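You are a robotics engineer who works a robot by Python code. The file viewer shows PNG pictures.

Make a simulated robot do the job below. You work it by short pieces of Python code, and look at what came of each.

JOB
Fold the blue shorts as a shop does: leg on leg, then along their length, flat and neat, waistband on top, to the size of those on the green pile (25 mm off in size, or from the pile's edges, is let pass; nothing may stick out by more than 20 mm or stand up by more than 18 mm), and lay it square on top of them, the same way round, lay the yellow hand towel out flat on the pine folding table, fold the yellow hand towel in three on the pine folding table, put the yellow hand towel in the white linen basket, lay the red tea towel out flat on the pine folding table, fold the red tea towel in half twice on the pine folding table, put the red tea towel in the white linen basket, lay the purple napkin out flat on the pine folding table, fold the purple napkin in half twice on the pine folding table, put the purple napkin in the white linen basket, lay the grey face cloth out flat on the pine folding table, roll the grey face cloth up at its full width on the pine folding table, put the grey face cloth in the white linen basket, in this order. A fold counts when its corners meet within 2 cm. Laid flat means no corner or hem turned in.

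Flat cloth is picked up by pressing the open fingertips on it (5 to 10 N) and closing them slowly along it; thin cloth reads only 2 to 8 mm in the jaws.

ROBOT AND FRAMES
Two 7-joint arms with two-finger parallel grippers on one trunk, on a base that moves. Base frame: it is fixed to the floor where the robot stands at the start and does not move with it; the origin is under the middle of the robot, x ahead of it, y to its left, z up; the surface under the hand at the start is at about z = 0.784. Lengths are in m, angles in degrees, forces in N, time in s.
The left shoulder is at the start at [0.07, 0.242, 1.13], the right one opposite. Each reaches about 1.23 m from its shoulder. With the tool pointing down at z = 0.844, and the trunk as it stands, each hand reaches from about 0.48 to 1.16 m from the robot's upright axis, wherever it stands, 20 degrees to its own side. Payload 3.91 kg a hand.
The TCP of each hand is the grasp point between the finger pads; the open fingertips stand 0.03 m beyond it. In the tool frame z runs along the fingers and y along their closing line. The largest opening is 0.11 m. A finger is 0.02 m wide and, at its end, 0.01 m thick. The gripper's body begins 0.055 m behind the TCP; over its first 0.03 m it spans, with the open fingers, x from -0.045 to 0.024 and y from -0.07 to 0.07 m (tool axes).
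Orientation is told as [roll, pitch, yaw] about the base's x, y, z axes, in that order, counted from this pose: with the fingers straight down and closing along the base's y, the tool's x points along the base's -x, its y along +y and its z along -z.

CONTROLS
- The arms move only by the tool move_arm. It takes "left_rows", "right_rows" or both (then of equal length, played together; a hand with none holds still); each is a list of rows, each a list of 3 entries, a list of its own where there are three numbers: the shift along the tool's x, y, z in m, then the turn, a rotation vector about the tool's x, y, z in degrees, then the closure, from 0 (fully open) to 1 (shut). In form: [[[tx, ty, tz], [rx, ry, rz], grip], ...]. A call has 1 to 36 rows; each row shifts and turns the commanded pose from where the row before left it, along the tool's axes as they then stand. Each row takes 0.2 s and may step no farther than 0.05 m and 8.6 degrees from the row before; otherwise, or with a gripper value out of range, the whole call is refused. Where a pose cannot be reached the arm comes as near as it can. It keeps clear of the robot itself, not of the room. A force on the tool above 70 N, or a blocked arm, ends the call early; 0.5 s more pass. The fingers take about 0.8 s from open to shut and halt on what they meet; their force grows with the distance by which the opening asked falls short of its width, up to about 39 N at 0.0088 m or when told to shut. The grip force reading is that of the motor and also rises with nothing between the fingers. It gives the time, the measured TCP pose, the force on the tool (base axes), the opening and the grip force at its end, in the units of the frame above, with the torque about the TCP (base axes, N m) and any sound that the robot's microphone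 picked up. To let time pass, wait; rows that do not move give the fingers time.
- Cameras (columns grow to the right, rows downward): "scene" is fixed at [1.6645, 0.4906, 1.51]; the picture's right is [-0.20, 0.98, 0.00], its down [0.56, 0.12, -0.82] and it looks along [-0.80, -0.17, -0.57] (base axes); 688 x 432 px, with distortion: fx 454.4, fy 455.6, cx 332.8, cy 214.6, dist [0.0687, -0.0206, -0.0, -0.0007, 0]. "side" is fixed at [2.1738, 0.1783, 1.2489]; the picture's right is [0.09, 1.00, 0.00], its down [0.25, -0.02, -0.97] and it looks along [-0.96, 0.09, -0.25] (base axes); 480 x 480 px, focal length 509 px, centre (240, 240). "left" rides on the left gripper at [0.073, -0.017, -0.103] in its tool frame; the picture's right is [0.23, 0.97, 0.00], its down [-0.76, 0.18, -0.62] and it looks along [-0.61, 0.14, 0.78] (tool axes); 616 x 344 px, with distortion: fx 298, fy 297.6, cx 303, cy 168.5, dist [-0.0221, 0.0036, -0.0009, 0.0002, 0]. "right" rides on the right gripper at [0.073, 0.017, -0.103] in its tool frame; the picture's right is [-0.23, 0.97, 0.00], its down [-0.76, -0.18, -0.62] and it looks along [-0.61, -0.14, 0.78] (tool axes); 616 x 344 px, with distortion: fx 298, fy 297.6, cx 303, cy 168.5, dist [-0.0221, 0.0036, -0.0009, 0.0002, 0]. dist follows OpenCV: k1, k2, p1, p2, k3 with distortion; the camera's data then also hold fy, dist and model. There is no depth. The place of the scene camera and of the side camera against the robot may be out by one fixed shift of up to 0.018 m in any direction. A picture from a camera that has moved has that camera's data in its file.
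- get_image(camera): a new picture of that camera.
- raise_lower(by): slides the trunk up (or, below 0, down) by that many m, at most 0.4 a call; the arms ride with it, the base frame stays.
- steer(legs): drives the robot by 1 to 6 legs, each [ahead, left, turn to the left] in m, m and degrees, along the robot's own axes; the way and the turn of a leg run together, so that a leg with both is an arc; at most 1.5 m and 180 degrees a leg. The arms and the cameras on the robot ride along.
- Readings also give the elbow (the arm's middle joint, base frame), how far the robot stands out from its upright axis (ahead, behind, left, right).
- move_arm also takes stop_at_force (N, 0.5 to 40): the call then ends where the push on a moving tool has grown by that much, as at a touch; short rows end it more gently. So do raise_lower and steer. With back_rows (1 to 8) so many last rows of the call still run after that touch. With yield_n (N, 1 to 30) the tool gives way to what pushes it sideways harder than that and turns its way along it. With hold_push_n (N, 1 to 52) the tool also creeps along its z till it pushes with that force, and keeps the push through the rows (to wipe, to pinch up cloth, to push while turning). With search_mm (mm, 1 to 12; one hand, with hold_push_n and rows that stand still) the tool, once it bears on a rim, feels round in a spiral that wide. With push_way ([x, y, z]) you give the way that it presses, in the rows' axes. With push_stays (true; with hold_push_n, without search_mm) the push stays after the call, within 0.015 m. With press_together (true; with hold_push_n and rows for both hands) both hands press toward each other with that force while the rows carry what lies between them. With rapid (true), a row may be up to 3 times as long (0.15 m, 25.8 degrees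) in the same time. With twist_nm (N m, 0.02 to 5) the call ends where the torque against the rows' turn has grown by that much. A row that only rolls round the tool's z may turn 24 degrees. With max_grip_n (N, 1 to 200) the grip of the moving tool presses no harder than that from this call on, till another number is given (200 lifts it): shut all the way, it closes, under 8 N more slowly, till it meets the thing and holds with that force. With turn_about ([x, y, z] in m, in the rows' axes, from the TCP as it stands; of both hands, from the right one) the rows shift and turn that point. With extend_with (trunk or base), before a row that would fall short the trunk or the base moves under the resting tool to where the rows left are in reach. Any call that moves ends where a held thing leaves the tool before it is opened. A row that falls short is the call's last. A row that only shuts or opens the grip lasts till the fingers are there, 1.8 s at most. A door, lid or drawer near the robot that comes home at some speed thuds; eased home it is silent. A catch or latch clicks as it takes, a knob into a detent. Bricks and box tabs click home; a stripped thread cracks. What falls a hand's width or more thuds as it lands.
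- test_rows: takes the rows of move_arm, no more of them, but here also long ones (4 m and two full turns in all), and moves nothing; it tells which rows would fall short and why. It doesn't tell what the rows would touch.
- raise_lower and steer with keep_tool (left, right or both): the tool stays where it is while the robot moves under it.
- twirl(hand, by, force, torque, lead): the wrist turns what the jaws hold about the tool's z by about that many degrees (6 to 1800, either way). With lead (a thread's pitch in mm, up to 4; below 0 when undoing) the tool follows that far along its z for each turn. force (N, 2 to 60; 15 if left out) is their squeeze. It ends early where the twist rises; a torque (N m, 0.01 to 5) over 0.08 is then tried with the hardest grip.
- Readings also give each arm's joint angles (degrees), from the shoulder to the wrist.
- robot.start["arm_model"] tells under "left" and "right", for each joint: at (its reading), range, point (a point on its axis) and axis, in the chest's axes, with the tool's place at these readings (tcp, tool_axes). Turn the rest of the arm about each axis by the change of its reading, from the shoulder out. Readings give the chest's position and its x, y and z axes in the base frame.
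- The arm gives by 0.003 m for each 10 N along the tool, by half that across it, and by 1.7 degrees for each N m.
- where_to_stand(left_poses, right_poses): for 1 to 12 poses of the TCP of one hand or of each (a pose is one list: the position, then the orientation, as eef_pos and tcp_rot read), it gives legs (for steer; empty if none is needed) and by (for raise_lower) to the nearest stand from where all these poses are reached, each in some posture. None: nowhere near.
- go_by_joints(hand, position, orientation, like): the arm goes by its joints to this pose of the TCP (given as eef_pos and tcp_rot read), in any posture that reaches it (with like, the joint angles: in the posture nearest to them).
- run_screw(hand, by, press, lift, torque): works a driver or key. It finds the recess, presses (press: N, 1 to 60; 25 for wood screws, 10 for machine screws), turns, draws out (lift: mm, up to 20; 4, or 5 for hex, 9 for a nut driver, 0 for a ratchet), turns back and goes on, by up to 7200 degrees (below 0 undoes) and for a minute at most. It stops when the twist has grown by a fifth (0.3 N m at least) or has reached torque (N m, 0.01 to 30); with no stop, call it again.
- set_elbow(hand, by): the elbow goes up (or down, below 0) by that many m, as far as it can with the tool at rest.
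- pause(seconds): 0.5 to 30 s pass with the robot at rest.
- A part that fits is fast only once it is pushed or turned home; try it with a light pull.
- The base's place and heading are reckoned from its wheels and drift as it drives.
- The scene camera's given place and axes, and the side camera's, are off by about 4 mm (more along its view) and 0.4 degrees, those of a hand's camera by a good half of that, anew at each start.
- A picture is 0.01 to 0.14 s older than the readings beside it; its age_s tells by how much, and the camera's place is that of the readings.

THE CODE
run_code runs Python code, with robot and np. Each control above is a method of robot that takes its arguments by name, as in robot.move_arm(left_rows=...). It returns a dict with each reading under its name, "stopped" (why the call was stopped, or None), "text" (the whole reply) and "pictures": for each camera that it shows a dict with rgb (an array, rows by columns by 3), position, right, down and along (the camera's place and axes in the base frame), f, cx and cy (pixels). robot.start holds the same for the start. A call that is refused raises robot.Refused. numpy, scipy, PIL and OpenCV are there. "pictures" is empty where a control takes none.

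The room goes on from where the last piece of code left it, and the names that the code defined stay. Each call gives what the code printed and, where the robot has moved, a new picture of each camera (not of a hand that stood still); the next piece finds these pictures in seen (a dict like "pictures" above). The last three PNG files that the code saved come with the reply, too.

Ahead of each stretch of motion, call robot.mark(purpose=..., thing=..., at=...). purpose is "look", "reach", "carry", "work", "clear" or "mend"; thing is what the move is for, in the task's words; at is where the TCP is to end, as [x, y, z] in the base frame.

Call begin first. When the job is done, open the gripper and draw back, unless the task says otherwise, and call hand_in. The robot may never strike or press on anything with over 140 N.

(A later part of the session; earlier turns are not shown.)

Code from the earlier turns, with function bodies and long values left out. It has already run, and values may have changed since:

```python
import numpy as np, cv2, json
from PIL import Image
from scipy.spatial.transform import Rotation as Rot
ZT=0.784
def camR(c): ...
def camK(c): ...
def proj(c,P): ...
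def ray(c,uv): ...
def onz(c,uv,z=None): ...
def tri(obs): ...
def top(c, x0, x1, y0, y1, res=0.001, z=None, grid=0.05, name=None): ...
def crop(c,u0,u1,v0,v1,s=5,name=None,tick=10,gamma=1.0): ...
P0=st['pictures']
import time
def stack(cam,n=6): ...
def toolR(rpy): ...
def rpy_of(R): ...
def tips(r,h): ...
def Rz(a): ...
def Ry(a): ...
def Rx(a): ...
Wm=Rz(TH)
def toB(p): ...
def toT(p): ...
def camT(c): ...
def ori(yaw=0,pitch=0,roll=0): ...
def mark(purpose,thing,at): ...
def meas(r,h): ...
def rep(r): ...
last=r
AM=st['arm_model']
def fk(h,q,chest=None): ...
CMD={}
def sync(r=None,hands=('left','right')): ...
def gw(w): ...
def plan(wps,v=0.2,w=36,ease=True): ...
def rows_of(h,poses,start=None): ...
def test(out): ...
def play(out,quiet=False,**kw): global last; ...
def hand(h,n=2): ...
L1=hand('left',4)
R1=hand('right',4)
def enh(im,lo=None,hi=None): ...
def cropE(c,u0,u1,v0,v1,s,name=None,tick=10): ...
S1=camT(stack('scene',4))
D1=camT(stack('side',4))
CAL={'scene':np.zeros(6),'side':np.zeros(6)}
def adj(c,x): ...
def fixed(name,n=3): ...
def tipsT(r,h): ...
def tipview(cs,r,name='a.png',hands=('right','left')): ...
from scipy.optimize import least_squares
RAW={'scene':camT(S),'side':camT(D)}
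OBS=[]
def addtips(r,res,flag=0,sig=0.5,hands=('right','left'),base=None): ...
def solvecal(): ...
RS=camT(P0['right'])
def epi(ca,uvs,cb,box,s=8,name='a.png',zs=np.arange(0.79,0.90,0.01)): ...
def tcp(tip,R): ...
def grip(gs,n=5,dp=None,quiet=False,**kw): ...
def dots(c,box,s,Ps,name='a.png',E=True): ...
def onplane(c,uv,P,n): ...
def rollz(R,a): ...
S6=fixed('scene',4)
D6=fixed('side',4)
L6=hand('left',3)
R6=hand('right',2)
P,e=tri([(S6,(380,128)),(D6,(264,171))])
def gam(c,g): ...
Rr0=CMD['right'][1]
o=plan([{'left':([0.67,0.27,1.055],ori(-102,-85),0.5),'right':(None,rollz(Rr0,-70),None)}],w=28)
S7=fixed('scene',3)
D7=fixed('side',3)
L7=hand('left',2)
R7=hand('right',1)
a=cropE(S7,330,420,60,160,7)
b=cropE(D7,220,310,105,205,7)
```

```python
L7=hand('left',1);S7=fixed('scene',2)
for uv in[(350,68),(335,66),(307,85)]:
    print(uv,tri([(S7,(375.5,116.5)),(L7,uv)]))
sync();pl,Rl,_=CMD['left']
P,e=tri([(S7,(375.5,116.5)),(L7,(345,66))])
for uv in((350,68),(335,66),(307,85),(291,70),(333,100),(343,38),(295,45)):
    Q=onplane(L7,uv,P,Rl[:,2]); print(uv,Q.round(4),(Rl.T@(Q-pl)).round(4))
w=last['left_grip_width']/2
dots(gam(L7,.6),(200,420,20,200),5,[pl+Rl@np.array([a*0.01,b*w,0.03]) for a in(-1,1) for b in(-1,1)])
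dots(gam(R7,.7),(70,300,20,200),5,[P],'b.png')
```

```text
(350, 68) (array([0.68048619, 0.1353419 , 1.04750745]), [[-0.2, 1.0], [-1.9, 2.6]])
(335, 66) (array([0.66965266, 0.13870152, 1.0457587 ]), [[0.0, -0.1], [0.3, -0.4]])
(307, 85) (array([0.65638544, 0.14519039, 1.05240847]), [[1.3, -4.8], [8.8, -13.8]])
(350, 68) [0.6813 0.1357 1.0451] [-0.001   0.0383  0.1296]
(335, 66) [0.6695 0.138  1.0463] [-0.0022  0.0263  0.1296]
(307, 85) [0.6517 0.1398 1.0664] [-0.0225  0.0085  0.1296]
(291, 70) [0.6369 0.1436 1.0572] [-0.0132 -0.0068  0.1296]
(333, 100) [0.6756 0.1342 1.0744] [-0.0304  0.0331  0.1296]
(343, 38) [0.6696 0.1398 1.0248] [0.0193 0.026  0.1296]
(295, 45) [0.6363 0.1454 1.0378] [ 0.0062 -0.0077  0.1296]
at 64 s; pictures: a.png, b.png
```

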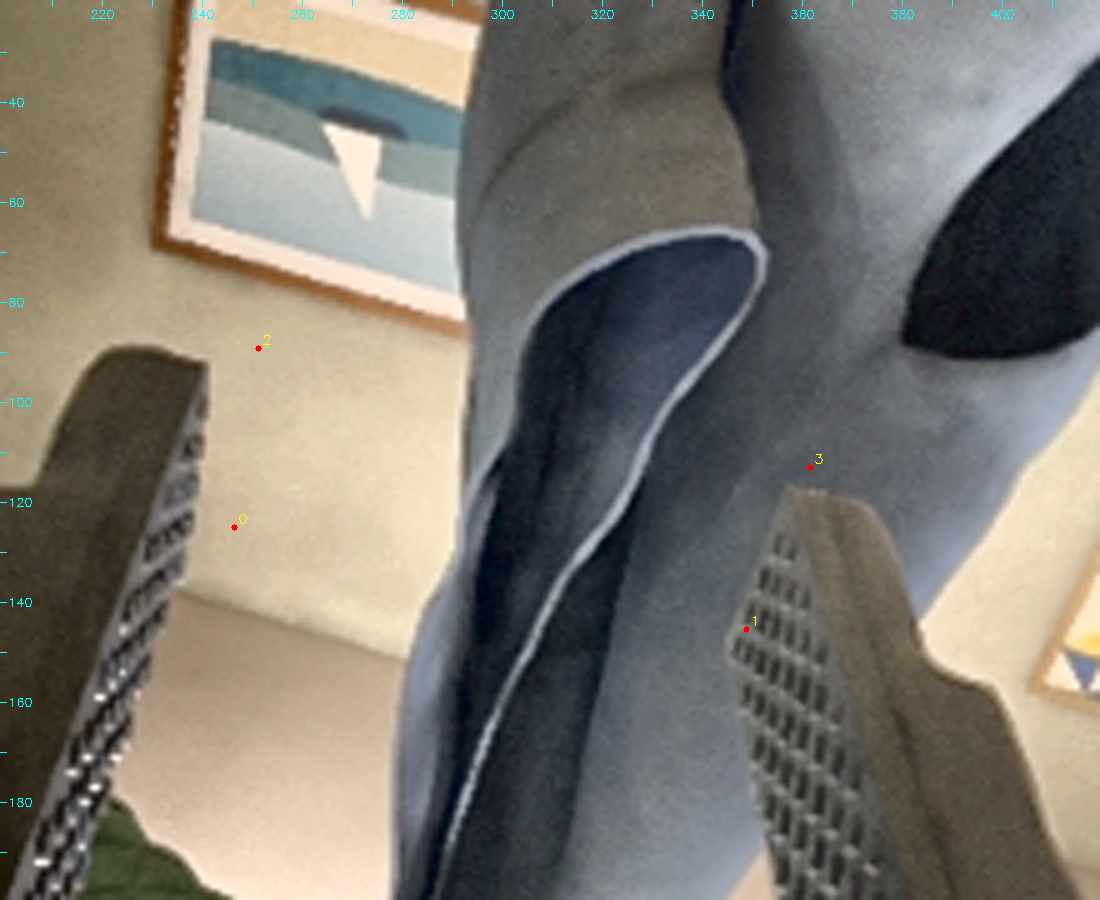

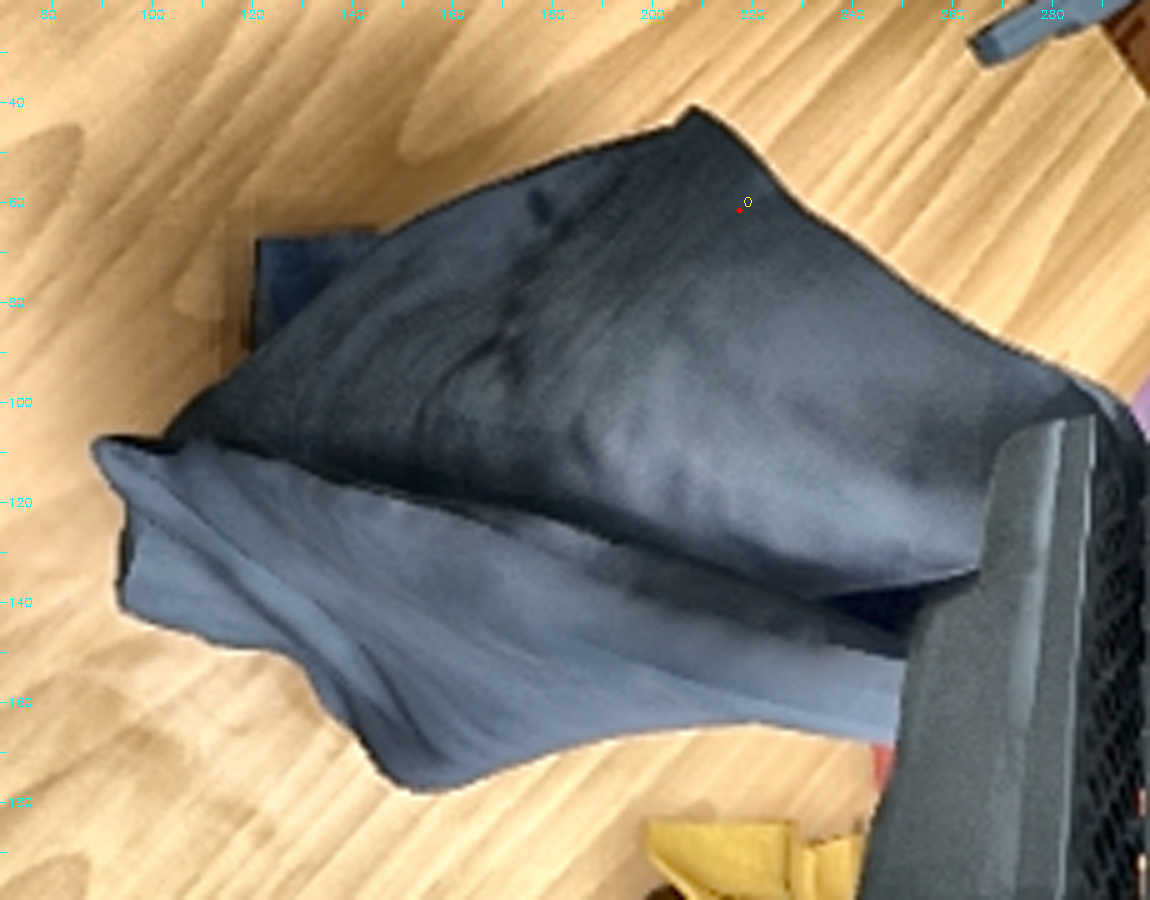

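```python
# hand-camera correction, in the camera's own axes (right, down, along)
HC={'left':np.zeros(6),'right':np.zeros(6)}
def adjh(c,x):
    M=camR(c).T; d=dict(c); Rr=Rot.from_rotvec(M@x[3:]).as_matrix(); d['position']=c['position']+M@x[:3]
    for k in('right','down','along'): d[k]=Rr@c[k]
    return d
def toolcam(h):
    s=-1 if h=='left' else 1
    c=dict(L7 if h=='left' else R7); p,R=meas(last,h)
    c['position']=R.T@(c['position']-p)
    for k in('right','down','along'): c[k]=R.T@c[k]
    return c
TC={h:toolcam(h) for h in HC}
for h in HC: print(h,[TC[h][k].round(4) for k in('position','right','down','along')])
a=np.hstack([crop(R6,200,240,25,65,8,tick=5),crop(R6,215,255,160,200,8,tick=5),crop(L1,95,135,0,40,8,tick=5),crop(L1,95,135,80,120,8,tick=5)])
b=np.hstack([crop(R1,430,470,0,40,8,tick=5),crop(R1,560,600,120,160,8,tick=5),crop(R7,325,365,100,140,8,tick=5),crop(P0['left'],385,425,175,215,8,tick=5)])
c=np.hstack([crop(P0['left'],155,195,65,105,8,tick=5),crop(P0['left'],385,425,122,162,8,tick=5),crop(P0['right'],170,210,120,160,8,tick=5),crop(P0['right'],400,440,65,105,8,tick=5)])
Image.fromarray(np.vstack([a,b,c])).save('a.png')
print(proj(R6,[0.4356,0.4424,ZT]),proj(R7,[1.1326,0.4539,ZT]))
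```

```text
left [array([ 0.0723, -0.017 , -0.1038]), array([ 2.277e-01,  9.737e-01, -2.000e-04]), array([-0.7624,  0.1782, -0.6222]), array([-0.6058,  0.1418,  0.7828])]
right [array([ 0.0716,  0.0174, -0.1031]), array([-2.258e-01,  9.742e-01,  6.000e-04]), array([-0.7615, -0.1762, -0.6237]), array([-0.6075, -0.1413,  0.7816])]
[218.06006755  43.59851917] [357.68317657 119.16659265]
at 64 s; pictures: a.png
```

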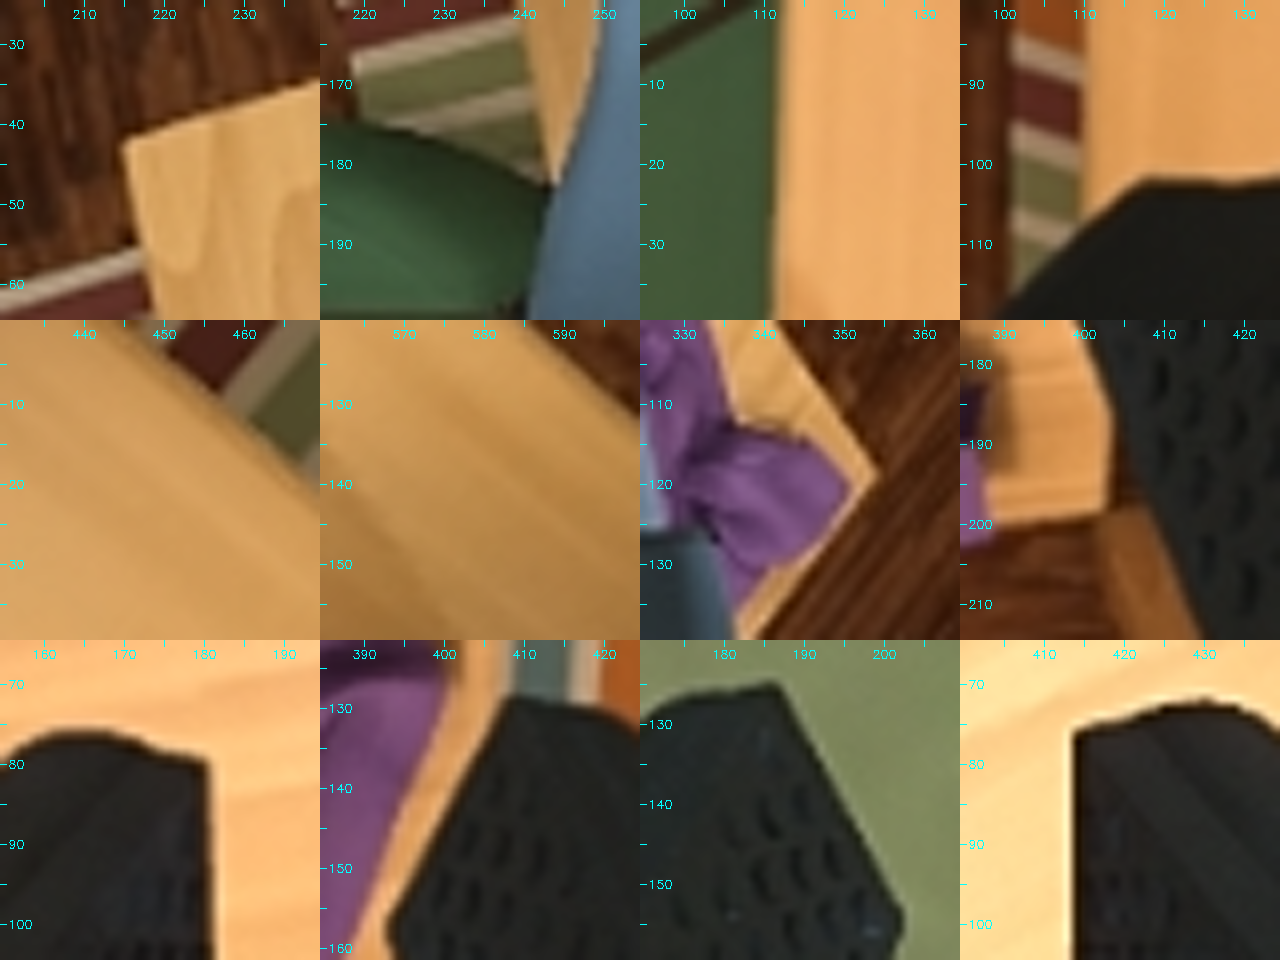

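```python
from scipy.ndimage import map_coordinates, gaussian_filter1d
def edgepts(c,A,B,inward,n=25,win=6):
    out=[]; rgb=c['rgb'].astype(float); H,Wd=rgb.shape[:2]
    for t in np.linspace(0,1,n):
        P=np.array(A)*(1-t)+np.array(B)*t; q=proj(c,P); q2=proj(c,P+0.01*(np.array(B)-A)); qi=proj(c,P+0.01*np.array(inward))
        if not np.isfinite([q,q2,qi]).all() or not(8<q[0]<Wd-8 and 8<q[1]<H-8): continue
        d=q2-q; d/=np.linalg.norm(d); nn=np.array([-d[1],d[0]]); nn*=np.sign(nn@(qi-q))
        s=np.arange(-win,win+.01,0.1); pts=q+s[:,None]*nn
        pr_=np.array([map_coordinates(rgb[...,k],[pts[:,1],pts[:,0]],order=1) for k in range(3)])
        ins=pr_[:,-15:].mean(1)
        if not(ins[0]>150 and ins[0]>ins[1]+25 and ins[1]>ins[2]+25): continue
        g=gaussian_filter1d(pr_[0],5,order=1); i=np.argmax(g)
        if g[i]<2.5 or i<8 or i>len(s)-9: continue
        out.append(pts[i])
    return out
NL=np.array([0.4356,0.4424,ZT]);FL=np.array([1.1326,0.4539,ZT]);NR=np.array([0.449,-0.35,ZT])
EO=[]
for nm,c,fl in(('scene',S1,0),('side',D1,0),('left',L1,0),('right',R1,0),('right',R6,0),('left',camT(P0['left']),1),('right',RS,1)):
    cc=adj(c,CAL[nm]) if nm in CAL else c
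    ne=edgepts(cc,NL,NR if not fl else np.array([0.449,-0.66,ZT]),[1,0,0],n=40); le=edgepts(cc,NL,FL,[0,-1,0]) if nm!='side' else []
    print(nm,len(ne),len(le))
    if ne: EO.append((nm,c,fl,0,np.array(ne)))
    if le: EO.append((nm,c,fl,1,np.array(le)))
FO={'left':[(0.1103,1,-1,(180.5,79.5)),(0.1103,1,1,(407.7,128.7)),(0.1103,-1,1,(392.7,158)),(0.0553,1,-1,(241,92)),(0.0553,1,1,(357.5,117.3)),(0.0553,-1,1,(345,150))],
    'right':[(0.11,1,-1,(186.5,124.7)),(0.11,-1,-1,(202.5,155)),(0.11,1,1,(413.3,76)),(0.0497,1,-1,(243,112.5)),(0.0497,-1,-1,(255.3,143.5)),(0.0497,1,1,(347.7,89.3))]}
for h,s in(('left',1),('right',-1)):
    TC[h]['position']=np.array([0.073,-0.017*s,-0.103]); TC[h]['right']=np.array([0.2268*s,0.974,0]);TC[h]['down']=np.array([-0.762,0.1774*s,-0.623]);TC[h]['along']=np.array([-0.6067,0.1413*s,0.7822])
CO=[('scene',S1,0,0,(441.2,156.2)),('scene',S1,0,1,(569.8,307.6)),('side',D1,0,0,(295,225.2)),('side',D1,0,1,(435.6,276.4)),('right',R6,0,0,(214.8,42.4)),('right',R7,0,1,(354.7,118.8)),('left',camT(P0['left']),1,1,(402.6,198.3))]
def solveall():
    def f(x):
        com=x[:3]; xs={'scene':x[3:9].copy(),'side':x[9:15].copy()}; dr=x[15:18]; hs={'left':x[18:24],'right':x[24:30]}
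        nl=NL+[x[30],x[31],0]; ang=0.012+x[32]; dep=0.697+x[33]; fg=x[34:37]; nl[2]+=x[37]
        eu=np.array([np.cos(ang),np.sin(ang),0]); ev=np.array([-np.sin(ang),np.cos(ang),0])
        res=list(com/0.01)+list(dr/0.003)+list(fg/0.0015)+[x[37]/0.001]
        for k in xs: res+=list(xs[k][:3]/0.003)+list(xs[k][3:]/0.005); xs[k][:3]+=com
        for k in hs: res+=list(hs[k][:3]/0.002)+list(hs[k][3:]/0.004)
        def cam(nm,c,fl):
            if nm in xs: return adj(c,xs[nm])
            c=adjh(c,hs[nm])
            if fl:
                c=dict(c); Q=Rz(np.degrees(dr[2]))
                for k in('position','right','down','along'): c[k]=Q@c[k]
                c['position']=c['position']+[dr[0],dr[1],0]
            return c
        for nm,P,uv,sig,flag in OBS:
            if flag: P=Rz(np.degrees(dr[2]))@P+[dr[0],dr[1],0]
            res+=list((proj(adj(RAW[nm],xs[nm]),P)-uv)/sig)
        for nm,c,fl,k,uv in CO: res+=list((proj(cam(nm,c,fl),nl+k*dep*eu)-uv)/0.6)
        f.e=[]
        for nm,c,fl,k,uv in EO:
            cc=cam(nm,c,fl); n=np.cross(ev if k==0 else eu,nl-cc['position']); n/=np.linalg.norm(n)
            e=ray(cc,uv)@n*cc['f']; f.e.append((nm,k,np.median(e).round(2),e.std().round(2))); res+=list(e/(0.4*np.sqrt(len(e)/2+1)))
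        for h in FO:
            for w,a,b,uv in FO[h]: res+=list((proj(adjh(TC[h],hs[h]),[a*(0.01+fg[0]),b*(w/2+fg[1]),0.03+fg[2]])-uv)/0.8)
        f.out=(xs,hs,dr,nl,ang,dep,fg); return np.array(res)
    s=least_squares(f,np.zeros(38),x_scale=0.003,loss='soft_l1'); rr=f(s.x); xs,hs,dr,nl,ang,dep,fg=f.out
    print('rms',np.sqrt(np.mean(rr**2)).round(2)); 
    for k,v in {**xs,**hs}.items(): print(k,v[:3].round(4),np.degrees(v[3:]).round(2))
    print(dr.round(4),nl.round(4),np.degrees(ang).round(2),dep.round(4),fg.round(4)); print(f.e); print(rr[-24:].round(1))
    CAL.update(xs); HC.update(hs)
solveall()
def hand(h,n=1): return adjh(camT(stack(h,n)),HC[h])
L7c=adjh(L7,HC['left']);R7c=adjh(R7,HC['right']);S7=fixed('scene',2)
for uv in[(350,68),(335,66),(320,73),(307,85)]:
    print(uv,tri([(R7c,(208,41)),(L7c,uv)]),tri([(S7,(375.5,116.5)),(L7c,uv)]))
```

```text
scene 28 15
side 19 0
left 0 0
right 15 1
right 10 11
left 0 8
right 1 0
rms 0.56
scene [-0.007  -0.0001 -0.007 ] [ 0.06 -0.08 -0.15]
side [-0.008   0.001  -0.0075] [ 0.   -0.19  0.03]
left [ 0.0034 -0.0007  0.0002] [-0.17  0.02 -0.23]
right [0.0011 0.0015 0.0005] [-0.04  0.4   0.12]
[ 0.0013 -0.0003 -0.0042] [0.4341 0.444  0.7833] 0.83 0.6981 [-0.0003  0.0012 -0.0012]
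[('scene', 0, np.float64(0.2), np.float64(0.17)), ('scene', 1, np.float64(-0.15), np.float64(0.09)), ('side', 0, np.float64(-0.05), np.float64(0.24)), ('right', 0, np.float64(0.03), np.float64(0.21)), ('right', 1, np.float64(-0.25), np.float64(0.0)), ('right', 0, np.float64(0.06), np.float64(0.1)), ('right', 1, np.float64(0.09), np.float64(0.09)), ('left', 1, np.float64(0.32), np.float64(1.79)), ('right', 0, np.float64(-0.17), np.float64(0.0))]
[ 0.3 -0.1  0.8 -0.1 -0.   0.3 -0.2  0.4 -0.2  0.2  0.  -1.6  0.2 -0.1
  0.5 -0.4 -0.2 -0.4 -0.4 -0.2  0.   0.9  0.   0.5]
(350, 68) (array([0.66851218, 0.15311034, 1.03880192]), [[8.1, 8.1], [-19.4, -8.0]]) (array([0.68316786, 0.13423858, 1.04771251]), [[-0.2, 1.4], [-2.6, 3.5]])
(335, 66) (array([0.66288126, 0.15102689, 1.04174112]), [[5.0, 5.6], [-12.6, -4.7]]) (array([0.6723359 , 0.13759414, 1.04599151]), [[-0.0, 0.2], [-0.4, 0.5]])
(320, 73) (array([0.65763824, 0.14723651, 1.05120652]), [[2.7, 3.3], [-6.7, -2.3]]) (array([0.66438909, 0.1407584 , 1.04827905]), [[0.4, -2.0], [3.7, -5.5]])
(307, 85) (array([0.65309048, 0.1423381 , 1.06478282]), [[1.0, 1.3], [-2.4, -0.7]]) (array([0.65913226, 0.14402973, 1.05272064]), [[1.3, -4.5], [8.2, -12.8]])
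at 64 s; pictures: none, as the robot has not moved
```

```python
def frame(z,y):
    z=np.array(z,float);z/=np.linalg.norm(z);y=np.array(y,float);y-=z*(y@z);y/=np.linalg.norm(y);return np.c_[np.cross(y,z),y,z]
Rl2=frame([-0.10,-0.99,-0.03],[0.88,0,0.47]); C=np.array([0.672,0.136,1.055])
pgl=tcp(C+0.024*Rl2[:,2],Rl2)
mark('reach','blue shorts',pgl)
r=play(plan([{'left':(pgl-0.05*Rl2[:,2],Rl2,gw(0.06))},{'left':(pgl,Rl2,None),'v':0.08}]))
L8=hand('left'); cropE(gam(L8,.6),150,470,0,220,4,'a.png')
```

```text
t 66.3 stopped: None
L [0.6731 0.1415 1.0551] ypr [177.  -62.2  86.4] F [0.  0.9 0.5] w 0.0593 g 0.0 q [42, 53, -34, 108, 144, -62, -93] elb [0.3  0.59 0.9 ]
R [0.677  0.0201 1.3985] ypr [-17.5  13.3  40. ] F [-0.1 -0.4 -2.9] w 0.0034 g 7.7 q [157, 12, -142, 92, -164, -54, 44] elb [ 0.28 -0.41  1.61]
chest [-0.022 -0.076  1.128]
  > left joints allow a turn about the tool's z of: [100.0, -280.0]
at 66 s; pictures: scene, left, side, a.png
```

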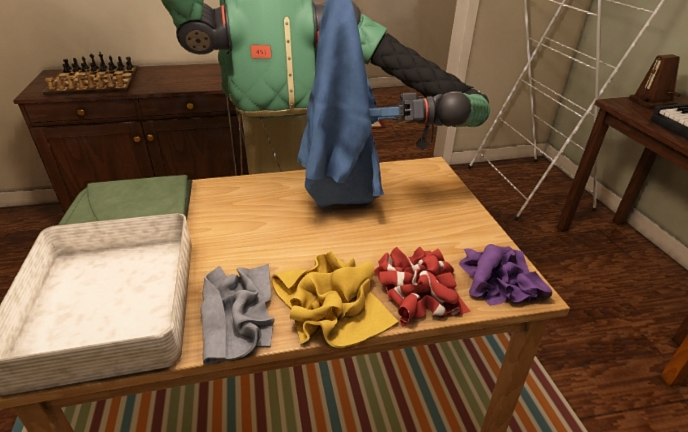

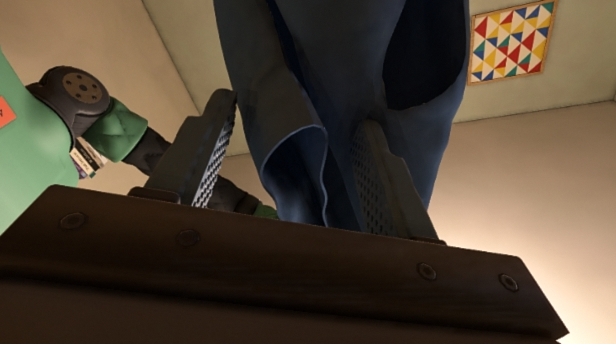

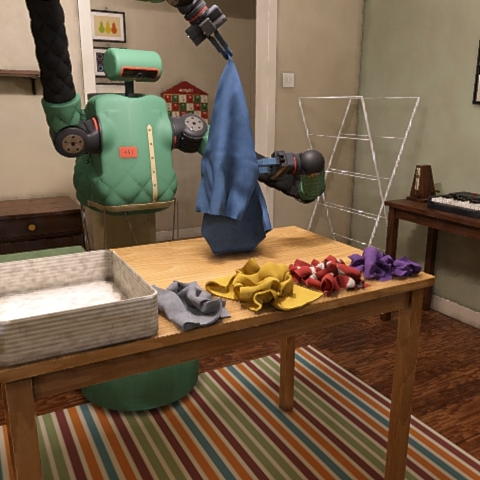

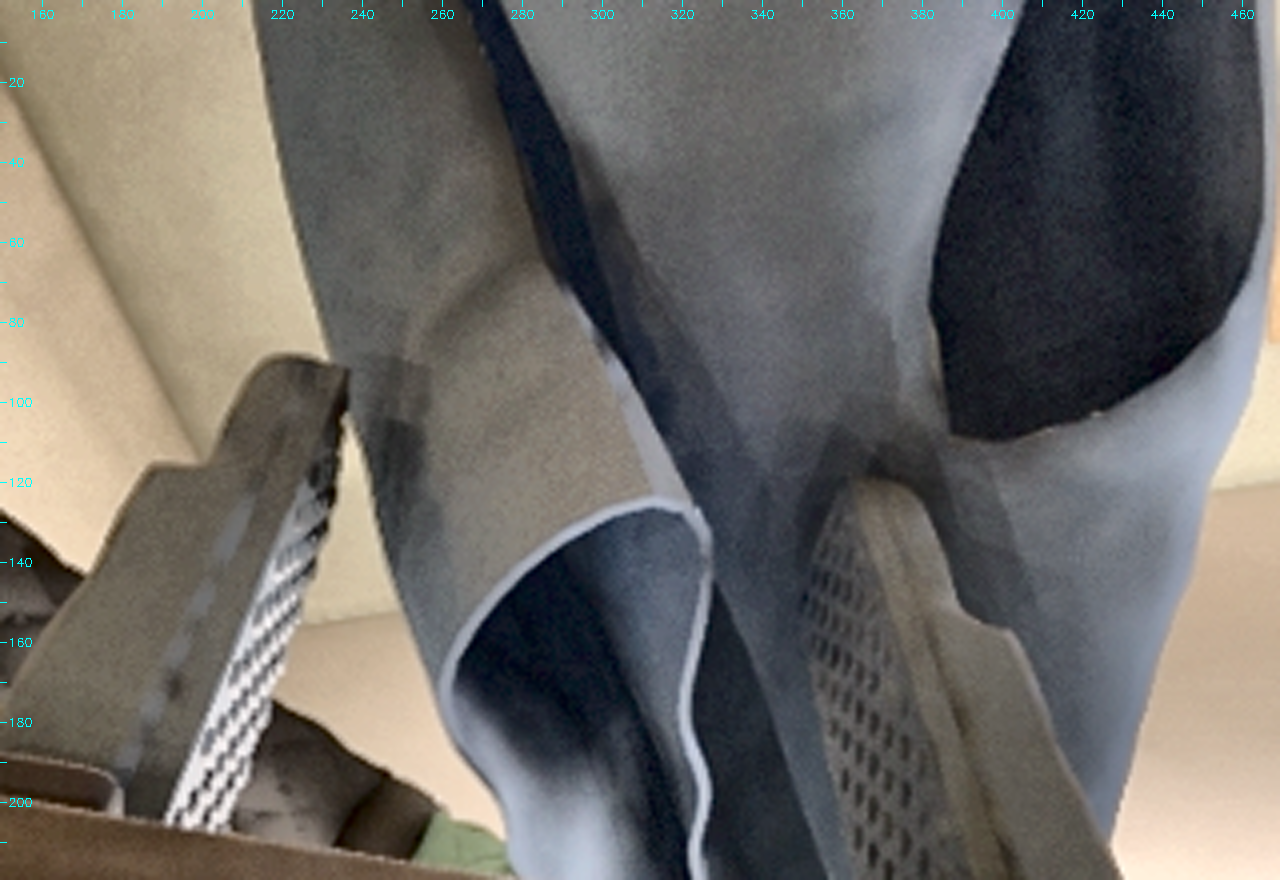

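```python
r=grip({'left':1.0},n=5,dp=CMD['left'][1]@[0,0.002,0.002])
v0=-0.04; hw=0.164
RL=ori(-90,-25); RR=ori(-90,38)
def both(u,z,phi=0,hw=hw,v0=v0,**k):
    a=Ry(phi)@RL;b=Ry(phi)@RR
    return dict(left=(tcp([u,v0+hw,z],a),a,None),right=(tcp([u,v0-hw,z],b),b,None),**k)
wA=[{'left':([0.66,0.20,1.16],ori(-95,-55),None),'right':([0.66,-0.06,1.37],rollz(Rr0,-35),None)},both(0.62,1.27)]
wB=[both(0.40,1.22),both(0.40,0.99),both(0.50,0.875,15),both(0.86,0.83,30)]
o=plan(wA+wB); print(len(o['left']),test(o))
```

```text
t 73.4 stopped: None
L [0.6732 0.1401 1.0573] ypr [177.4 -62.2  85.9] F [-1.2 -0.2 -0.3] w 0.0039 g 11.1 q [42, 53, -34, 108, 144, -62, -92] elb [0.3  0.58 0.9 ]
R [0.6771 0.0201 1.3984] ypr [-17.5  13.3  40. ] F [-0.2 -0.9 -1.8] w 0.0034 g 8.5 q [157, 12, -142, 92, -164, -54, 44] elb [ 0.28 -0.41  1.61]
chest [-0.022 -0.076  1.128]
  > left joints allow a turn about the tool's z of: [100.0, -280.0]
41 left hand would fall short: row 20, 21, 22, 23, 24 (row 20: joint 4 at its end (1 is at the shoulder); short by 0.012 m and 0.0 degrees; another posture of the arm reaches the last pose; with extend_with the robot looks for a place from which the rows are in reach)
right hand would fall short: row 7, 8, 9, 10, 11, 12, 13, 14, 15, 16, 17, 18, 19, 20, 21, 22, 23, 24, 25, 26, 27, 28, 29, 30, 31, 32, 33, 34, 35, 36 (row 7: joint 3, 5 at its end (1 is at the shoulder); short by 0.02 m and 5.0 degrees; another posture of the arm reaches the last pose; with extend_with the robot looks for a place from which the rows are in reach)
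at 73 s; pictures: scene, left, side
```

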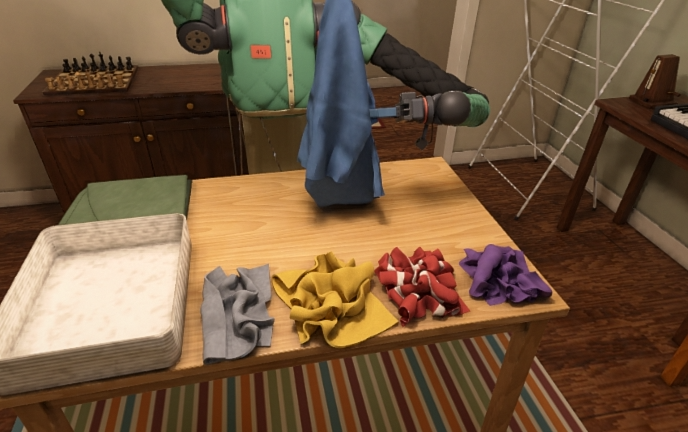

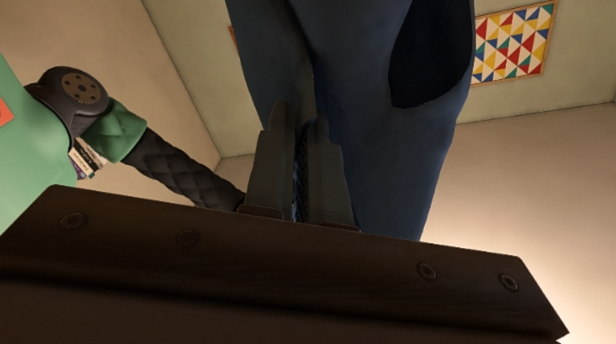

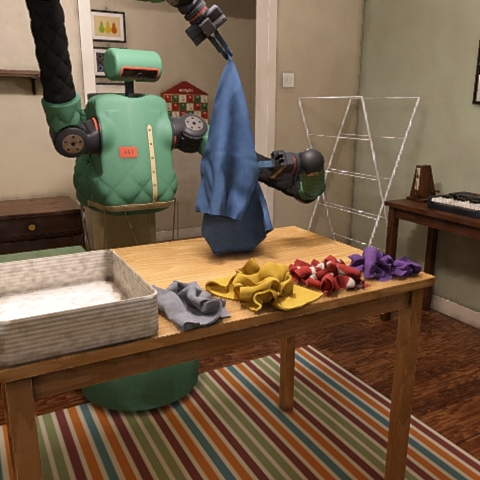

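```python
def chestT(r=None):
    r=r or last; return toT(r['chest position']), Wm.T@np.array(r['chest axes']).T
def fkT(h,q,r=None):
    c,A=chestT(r); p,R,pts=fk(h,q); return A@p+c, A@R, [A@x+c for x in pts]
def ik(h,p,R,q0,elbz=None,wq=0.002):
    rg=np.array(AM[h]['range']); q0=np.clip(np.array(q0,float),rg[:,0]+.5,rg[:,1]-.5)
    def f(q):
        pp,RR_,pts=fkT(h,q)
        return np.r_[(pp-p)*100,Rot.from_matrix(RR_.T@R).as_rotvec()*20,(q-q0)*wq,0 if elbz is None else (pts[3][2]-elbz)*10]
    s=least_squares(f,q0,bounds=(rg[:,0],rg[:,1])); return s.x,np.abs(f(s.x)[:6]).max()
qn=np.array(last['right_joint angles'])
tipL=np.array([0.65,0.15,1.24])
for tipR,ez in(([0.64,-0.10,1.29],1.3),([0.62,-0.14,1.27],1.25)):
    pR=tcp(tipR,RR); qg,e=ik('right',pR,RR,[100,40,-80,115,-70,50,-40],ez); print(qg.round(),e)
    tw=0;Rp=None
    for t in np.linspace(0,1,11):
        p,R,pts=fkT('right',qn+(qg-qn)*t); tp=p+0.03*R[:,2]
        if Rp is not None: tw+=Rot.from_matrix(Rp.T@R).as_rotvec(degrees=True)[2]
        Rp=R; print(round(t,1),tp.round(3),R[:,2].round(2),'d',np.linalg.norm(tp-tipL).round(3),'tw',round(tw))
```

```text
[114.  43. -82. 107. -52.  72. -21.] 0.00023127441600578693
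0.0 [0.688 0.037 1.372] [ 0.02  0.67 -0.74] d 0.178 tw 0
0.1 [0.7   0.087 1.396] [ 0.07  0.85 -0.52] d 0.175 tw 1
0.2 [0.72  0.112 1.424] [ 0.17  0.94 -0.31] d 0.2 tw 6
0.3 [0.745 0.113 1.444] [ 0.31  0.94 -0.16] d 0.228 tw 13
0.4 [0.772 0.097 1.448] [ 0.45  0.89 -0.1 ] d 0.247 tw 22
0.5 [0.791 0.071 1.434] [ 0.56  0.81 -0.14] d 0.252 tw 31
0.6 [0.797 0.04  1.405] [ 0.61  0.75 -0.26] d 0.246 tw 39
0.7 [0.783 0.009 1.368] [ 0.57  0.7  -0.43] d 0.232 tw 46
0.8 [ 0.75  -0.024  1.332] [ 0.45  0.67 -0.59] d 0.22 tw 51
0.9 [ 0.701 -0.059  1.305] [ 0.25  0.65 -0.72] d 0.224 tw 53
1.0 [ 0.64 -0.1   1.29] [ 0.    0.62 -0.79] d 0.255 tw 51
[107.  47. -74. 111. -55.  75. -20.] 0.0003291774883995665
0.0 [0.688 0.037 1.372] [ 0.02  0.67 -0.74] d 0.178 tw 0
0.1 [0.698 0.089 1.391] [ 0.06  0.85 -0.52] d 0.17 tw 2
0.2 [0.715 0.114 1.416] [ 0.16  0.94 -0.3 ] d 0.191 tw 7
0.3 [0.738 0.114 1.434] [ 0.29  0.95 -0.15] d 0.216 tw 14
0.4 [0.763 0.096 1.436] [ 0.43  0.9  -0.09] d 0.233 tw 23
0.5 [0.78  0.066 1.42 ] [ 0.55  0.83 -0.14] d 0.238 tw 33
0.6 [0.783 0.031 1.39 ] [ 0.59  0.76 -0.26] d 0.233 tw 41
0.7 [ 0.768 -0.007  1.353] [ 0.55  0.72 -0.43] d 0.226 tw 48
0.8 [ 0.733 -0.046  1.316] [ 0.43  0.69 -0.59] d 0.226 tw 52
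0.9 [ 0.682 -0.09   1.288] [ 0.23  0.66 -0.71] d 0.247 tw 54
1.0 [ 0.62 -0.14  1.27] [ 0.    0.62 -0.79] d 0.293 tw 52
at 73 s; pictures: none, as the robot has not moved
```

```python
Rl3=ori(-92,-40)
mark('work','blue shorts',tcp([0.66,0.17,1.25],Rl3))
r=play(plan([{'left':(tcp([0.66,0.17,1.25],Rl3),Rl3,None)}]),quiet=True)
pR=tcp([0.64,-0.10,1.29],RR); qg,e=ik('right',pR,RR,[100,40,-80,115,-70,50,-40],1.28)
def gbj(h,p,R,like):
    global last
    r=robot.go_by_joints(hand=h,position=toB(p).tolist(),orientation=rpy_of(Wm@R).tolist(),like=[float(x) for x in like]); last=r; sync(r,[h]); rep(r); return r
mark('work','blue shorts',pR)
r=gbj('right',pR,RR,qg)
```

```text
Traceback (most recent call last):
  File "code41", line 10, in <module>
    r=gbj('right',pR,RR,qg)
  File "code41", line 8, in gbj
    r=robot.go_by_joints(hand=h,position=toB(p).tolist(),orientation=rpy_of(Wm@R).tolist(),like=[float(x) for x in like]); last=r; sync(r,[h]); rep(r); return r
Refused: it found no way there; nothing moved
at 76 s; pictures: scene, left, side
```

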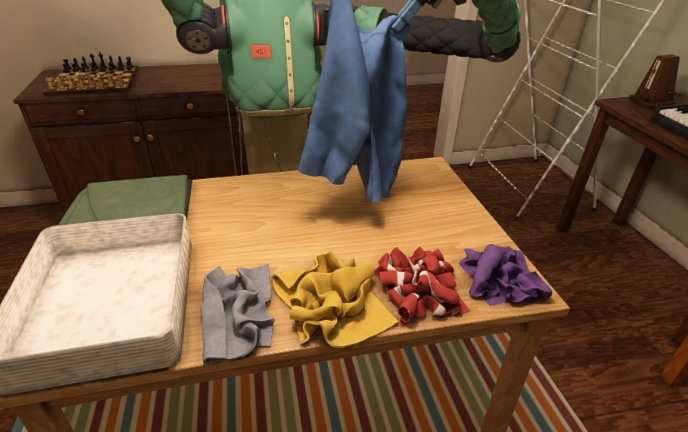

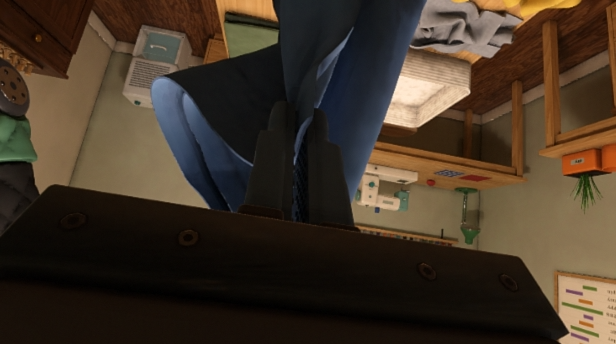

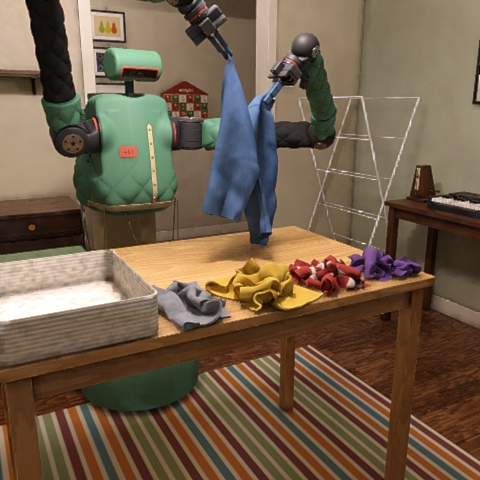

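```python
rep(last)
qn=np.array(last['right_joint angles']); print(qn,qg.round(1))
print(toB(pR),rpy_of(Wm@RR), last['right_eef_pos'],last['right_tcp_rot'])
print(np.abs(toolR(rpy_of(Wm@RR))-Wm@RR).max())
r=robot.where_to_stand(right_poses=[toB(pR).tolist()+rpy_of(Wm@RR).tolist()]); print(r['text'])
```

```text
t 75.7 stopped: None
L [0.6594 0.1899 1.2722] ypr [-91.9 -39.9  -0.4] F [-0.2  0.7 -1.1] w 0.0039 g 11.0 q [86, 56, -52, 104, 123, -93, -33] elb [0.38 0.6  1.13]
R [0.6772 0.0204 1.3986] ypr [-17.5  13.3  40. ] F [-1.6  0.3 -1.8] w 0.0034 g 7.6 q [157, 12, -142, 92, -164, -54, 44] elb [ 0.28 -0.41  1.61]
chest [-0.022 -0.075  1.128]
  > left joints allow a turn about the tool's z of: [150.0, -220.0]
[ 157.4   11.7 -141.9   91.8 -164.5  -54.2   44.4] [110.2  42.7 -77.5 106.8 -54.2  74.  -19.7]
[0.63822682 0.12767784 1.31364032] [-6.36110936e-15  3.80000000e+01 -6.82000000e+01] [0.6212, 0.2704, 1.3986] [40.0, 13.3, 4.3]
2.220446049250313e-16
legs: []
by: 0.0
at 81 s; pictures: scene, side
```

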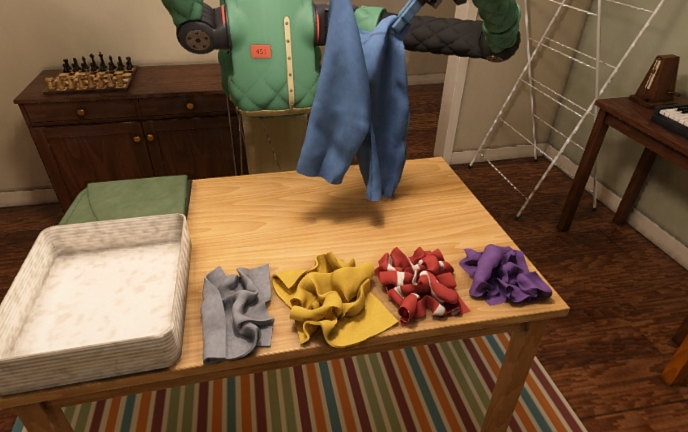

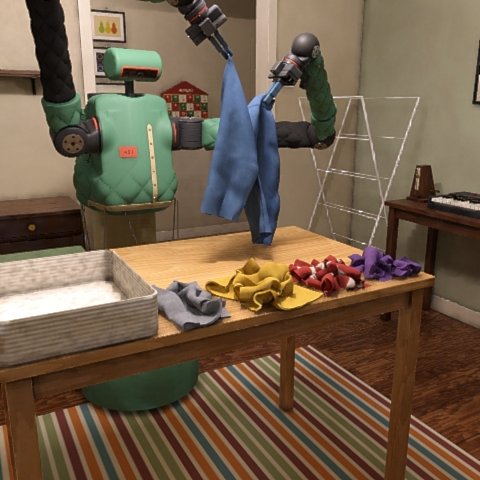

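```python
p,R,_=fkT('right',qn); print((p-meas(last,'right')[0]).round(4))
qm=qn+(qg-qn)*0.6; pm,Rm_,_=fkT('right',qm); pm=np.array([0.72,-0.03,1.38]); qm,e=ik('right',pm,Rm_,qm); print(qm.round(),e)
for t in np.linspace(0,1,6):
    p,R,pts=fkT('right',qn+(qm-qn)*t); print((p+0.03*R[:,2]).round(3))
mark('work','blue shorts',pm)
try:
    r=gbj('right',pm,Rm_,qm)
except robot.Refused as e: print('refused',e)
```

```text
[ 0.0095 -0.0025 -0.0055]
[ 129.   39. -103.  112. -105.   24.   12.] 0.000526560590109378
[0.687 0.038 1.371]
[0.693 0.086 1.387]
[0.708 0.098 1.409]
[0.727 0.08  1.419]
[0.741 0.042 1.406]
[ 0.738 -0.007  1.372]
refused it found no way there; nothing moved
at 82 s; pictures: scene, side
```

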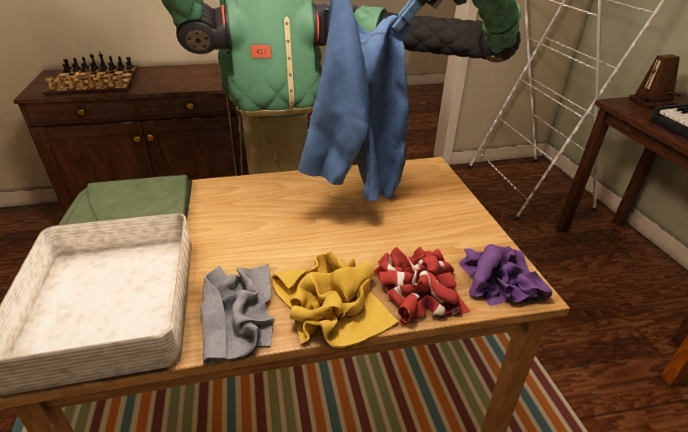

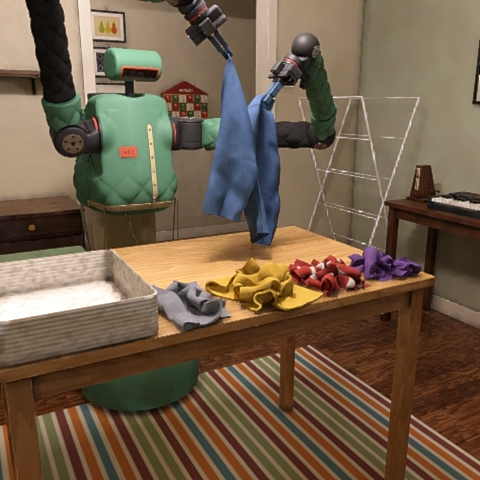

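```python
sync()
def orient_for(h,q_arm,q567,tip):
    q=np.r_[q_arm,q567]
    def f(a):
        p,R,_=fkT(h,np.r_[a,q567]); return np.r_[(p+0.03*R[:,2]-tip)*100,(a-q_arm)*0.002]
    a=least_squares(f,q_arm).x; return fkT(h,np.r_[a,q567])[1],a
def wiggle(seq):
    a=qn[:4].copy(); w=[]
    for q567,tip in seq:
        R,a=orient_for('right',a,np.array(q567,float),np.array(tip)); w.append({'right':(tcp(tip,R),R,None)})
    return w
wB=[both(0.62,1.27),both(0.40,1.22,15),both(0.40,0.99,15),both(0.50,0.875,20),both(0.86,0.83,30)]
cands={}
for nm,seq in {'A':[((-155,-15,40),(0.68,0.02,1.36)),((-140,14,30),(0.68,0.0,1.34)),((-90,28,0),(0.67,-0.04,1.32))],
               'B':[((-160,-10,44),(0.68,0.02,1.36)),((-155,20,44),(0.68,0.0,1.34)),((-120,25,25),(0.68,-0.02,1.33)),((-75,35,0),(0.67,-0.05,1.31))]}.items():
    w=wiggle(seq); cands[nm]=w
    print(nm,[k['right'][1][:,2].round(2) for k in w])
    o=plan(w+wB); print(len(o['right']),test(o))
```

```text
A [array([ 0.46,  0.73, -0.5 ]), array([ 0.75,  0.55, -0.37]), array([ 0.78,  0.29, -0.56])]
50 every row is in reach
B [array([ 0.52,  0.71, -0.48]), array([ 0.78,  0.55, -0.29]), array([ 0.83,  0.38, -0.4 ]), array([ 0.73,  0.18, -0.66])]
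52 every row is in reach
at 85 s; pictures: scene, side
```

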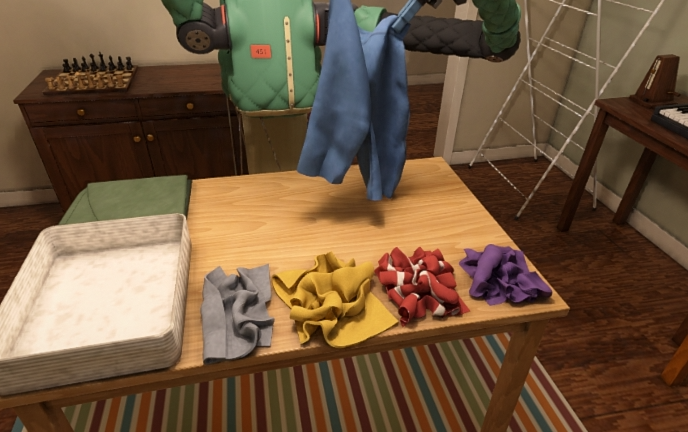

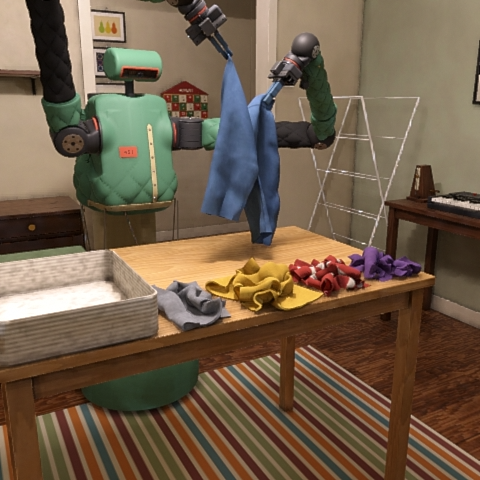

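```python
mark('work','blue shorts',tcp([0.62,v0-0.158,1.28],RR))
o=plan(cands['A']+[both(0.62,1.28,hw=0.158)])
r=play(o)
time.sleep(2)
S9=fixed('scene',2);D9=fixed('side',3)
a=cropE(S9,220,440,0,220,4);b=cropE(D9,110,330,40,260,4)
Image.fromarray(np.hstack([a,b])).save('a.png')
```

```text
t 90.0 stopped: None
L [0.6212 0.1294 1.3088] ypr [-90.2 -25.    0.2] F [ 0.4 -0.3 -1.4] w 0.0039 g 10.8 q [96, 50, -57, 108, 119, -102, -22] elb [0.42 0.56 1.18]
R [ 0.621  -0.217   1.3056] ypr [-89.8  38.3   0. ] F [-0.2  0.8 -1.4] w 0.0036 g 7.4 q [138, 51, -114, 110, -34, 64, -41] elb [ 0.31 -0.72  1.39]
chest [-0.022 -0.079  1.126]
  > left joints allow a turn about the tool's z of: [150.0, -200.0]
  > right joints allow a turn about the tool's z of: [230.0, -150.0]
at 94 s; pictures: scene, right, left, side, a.png
```

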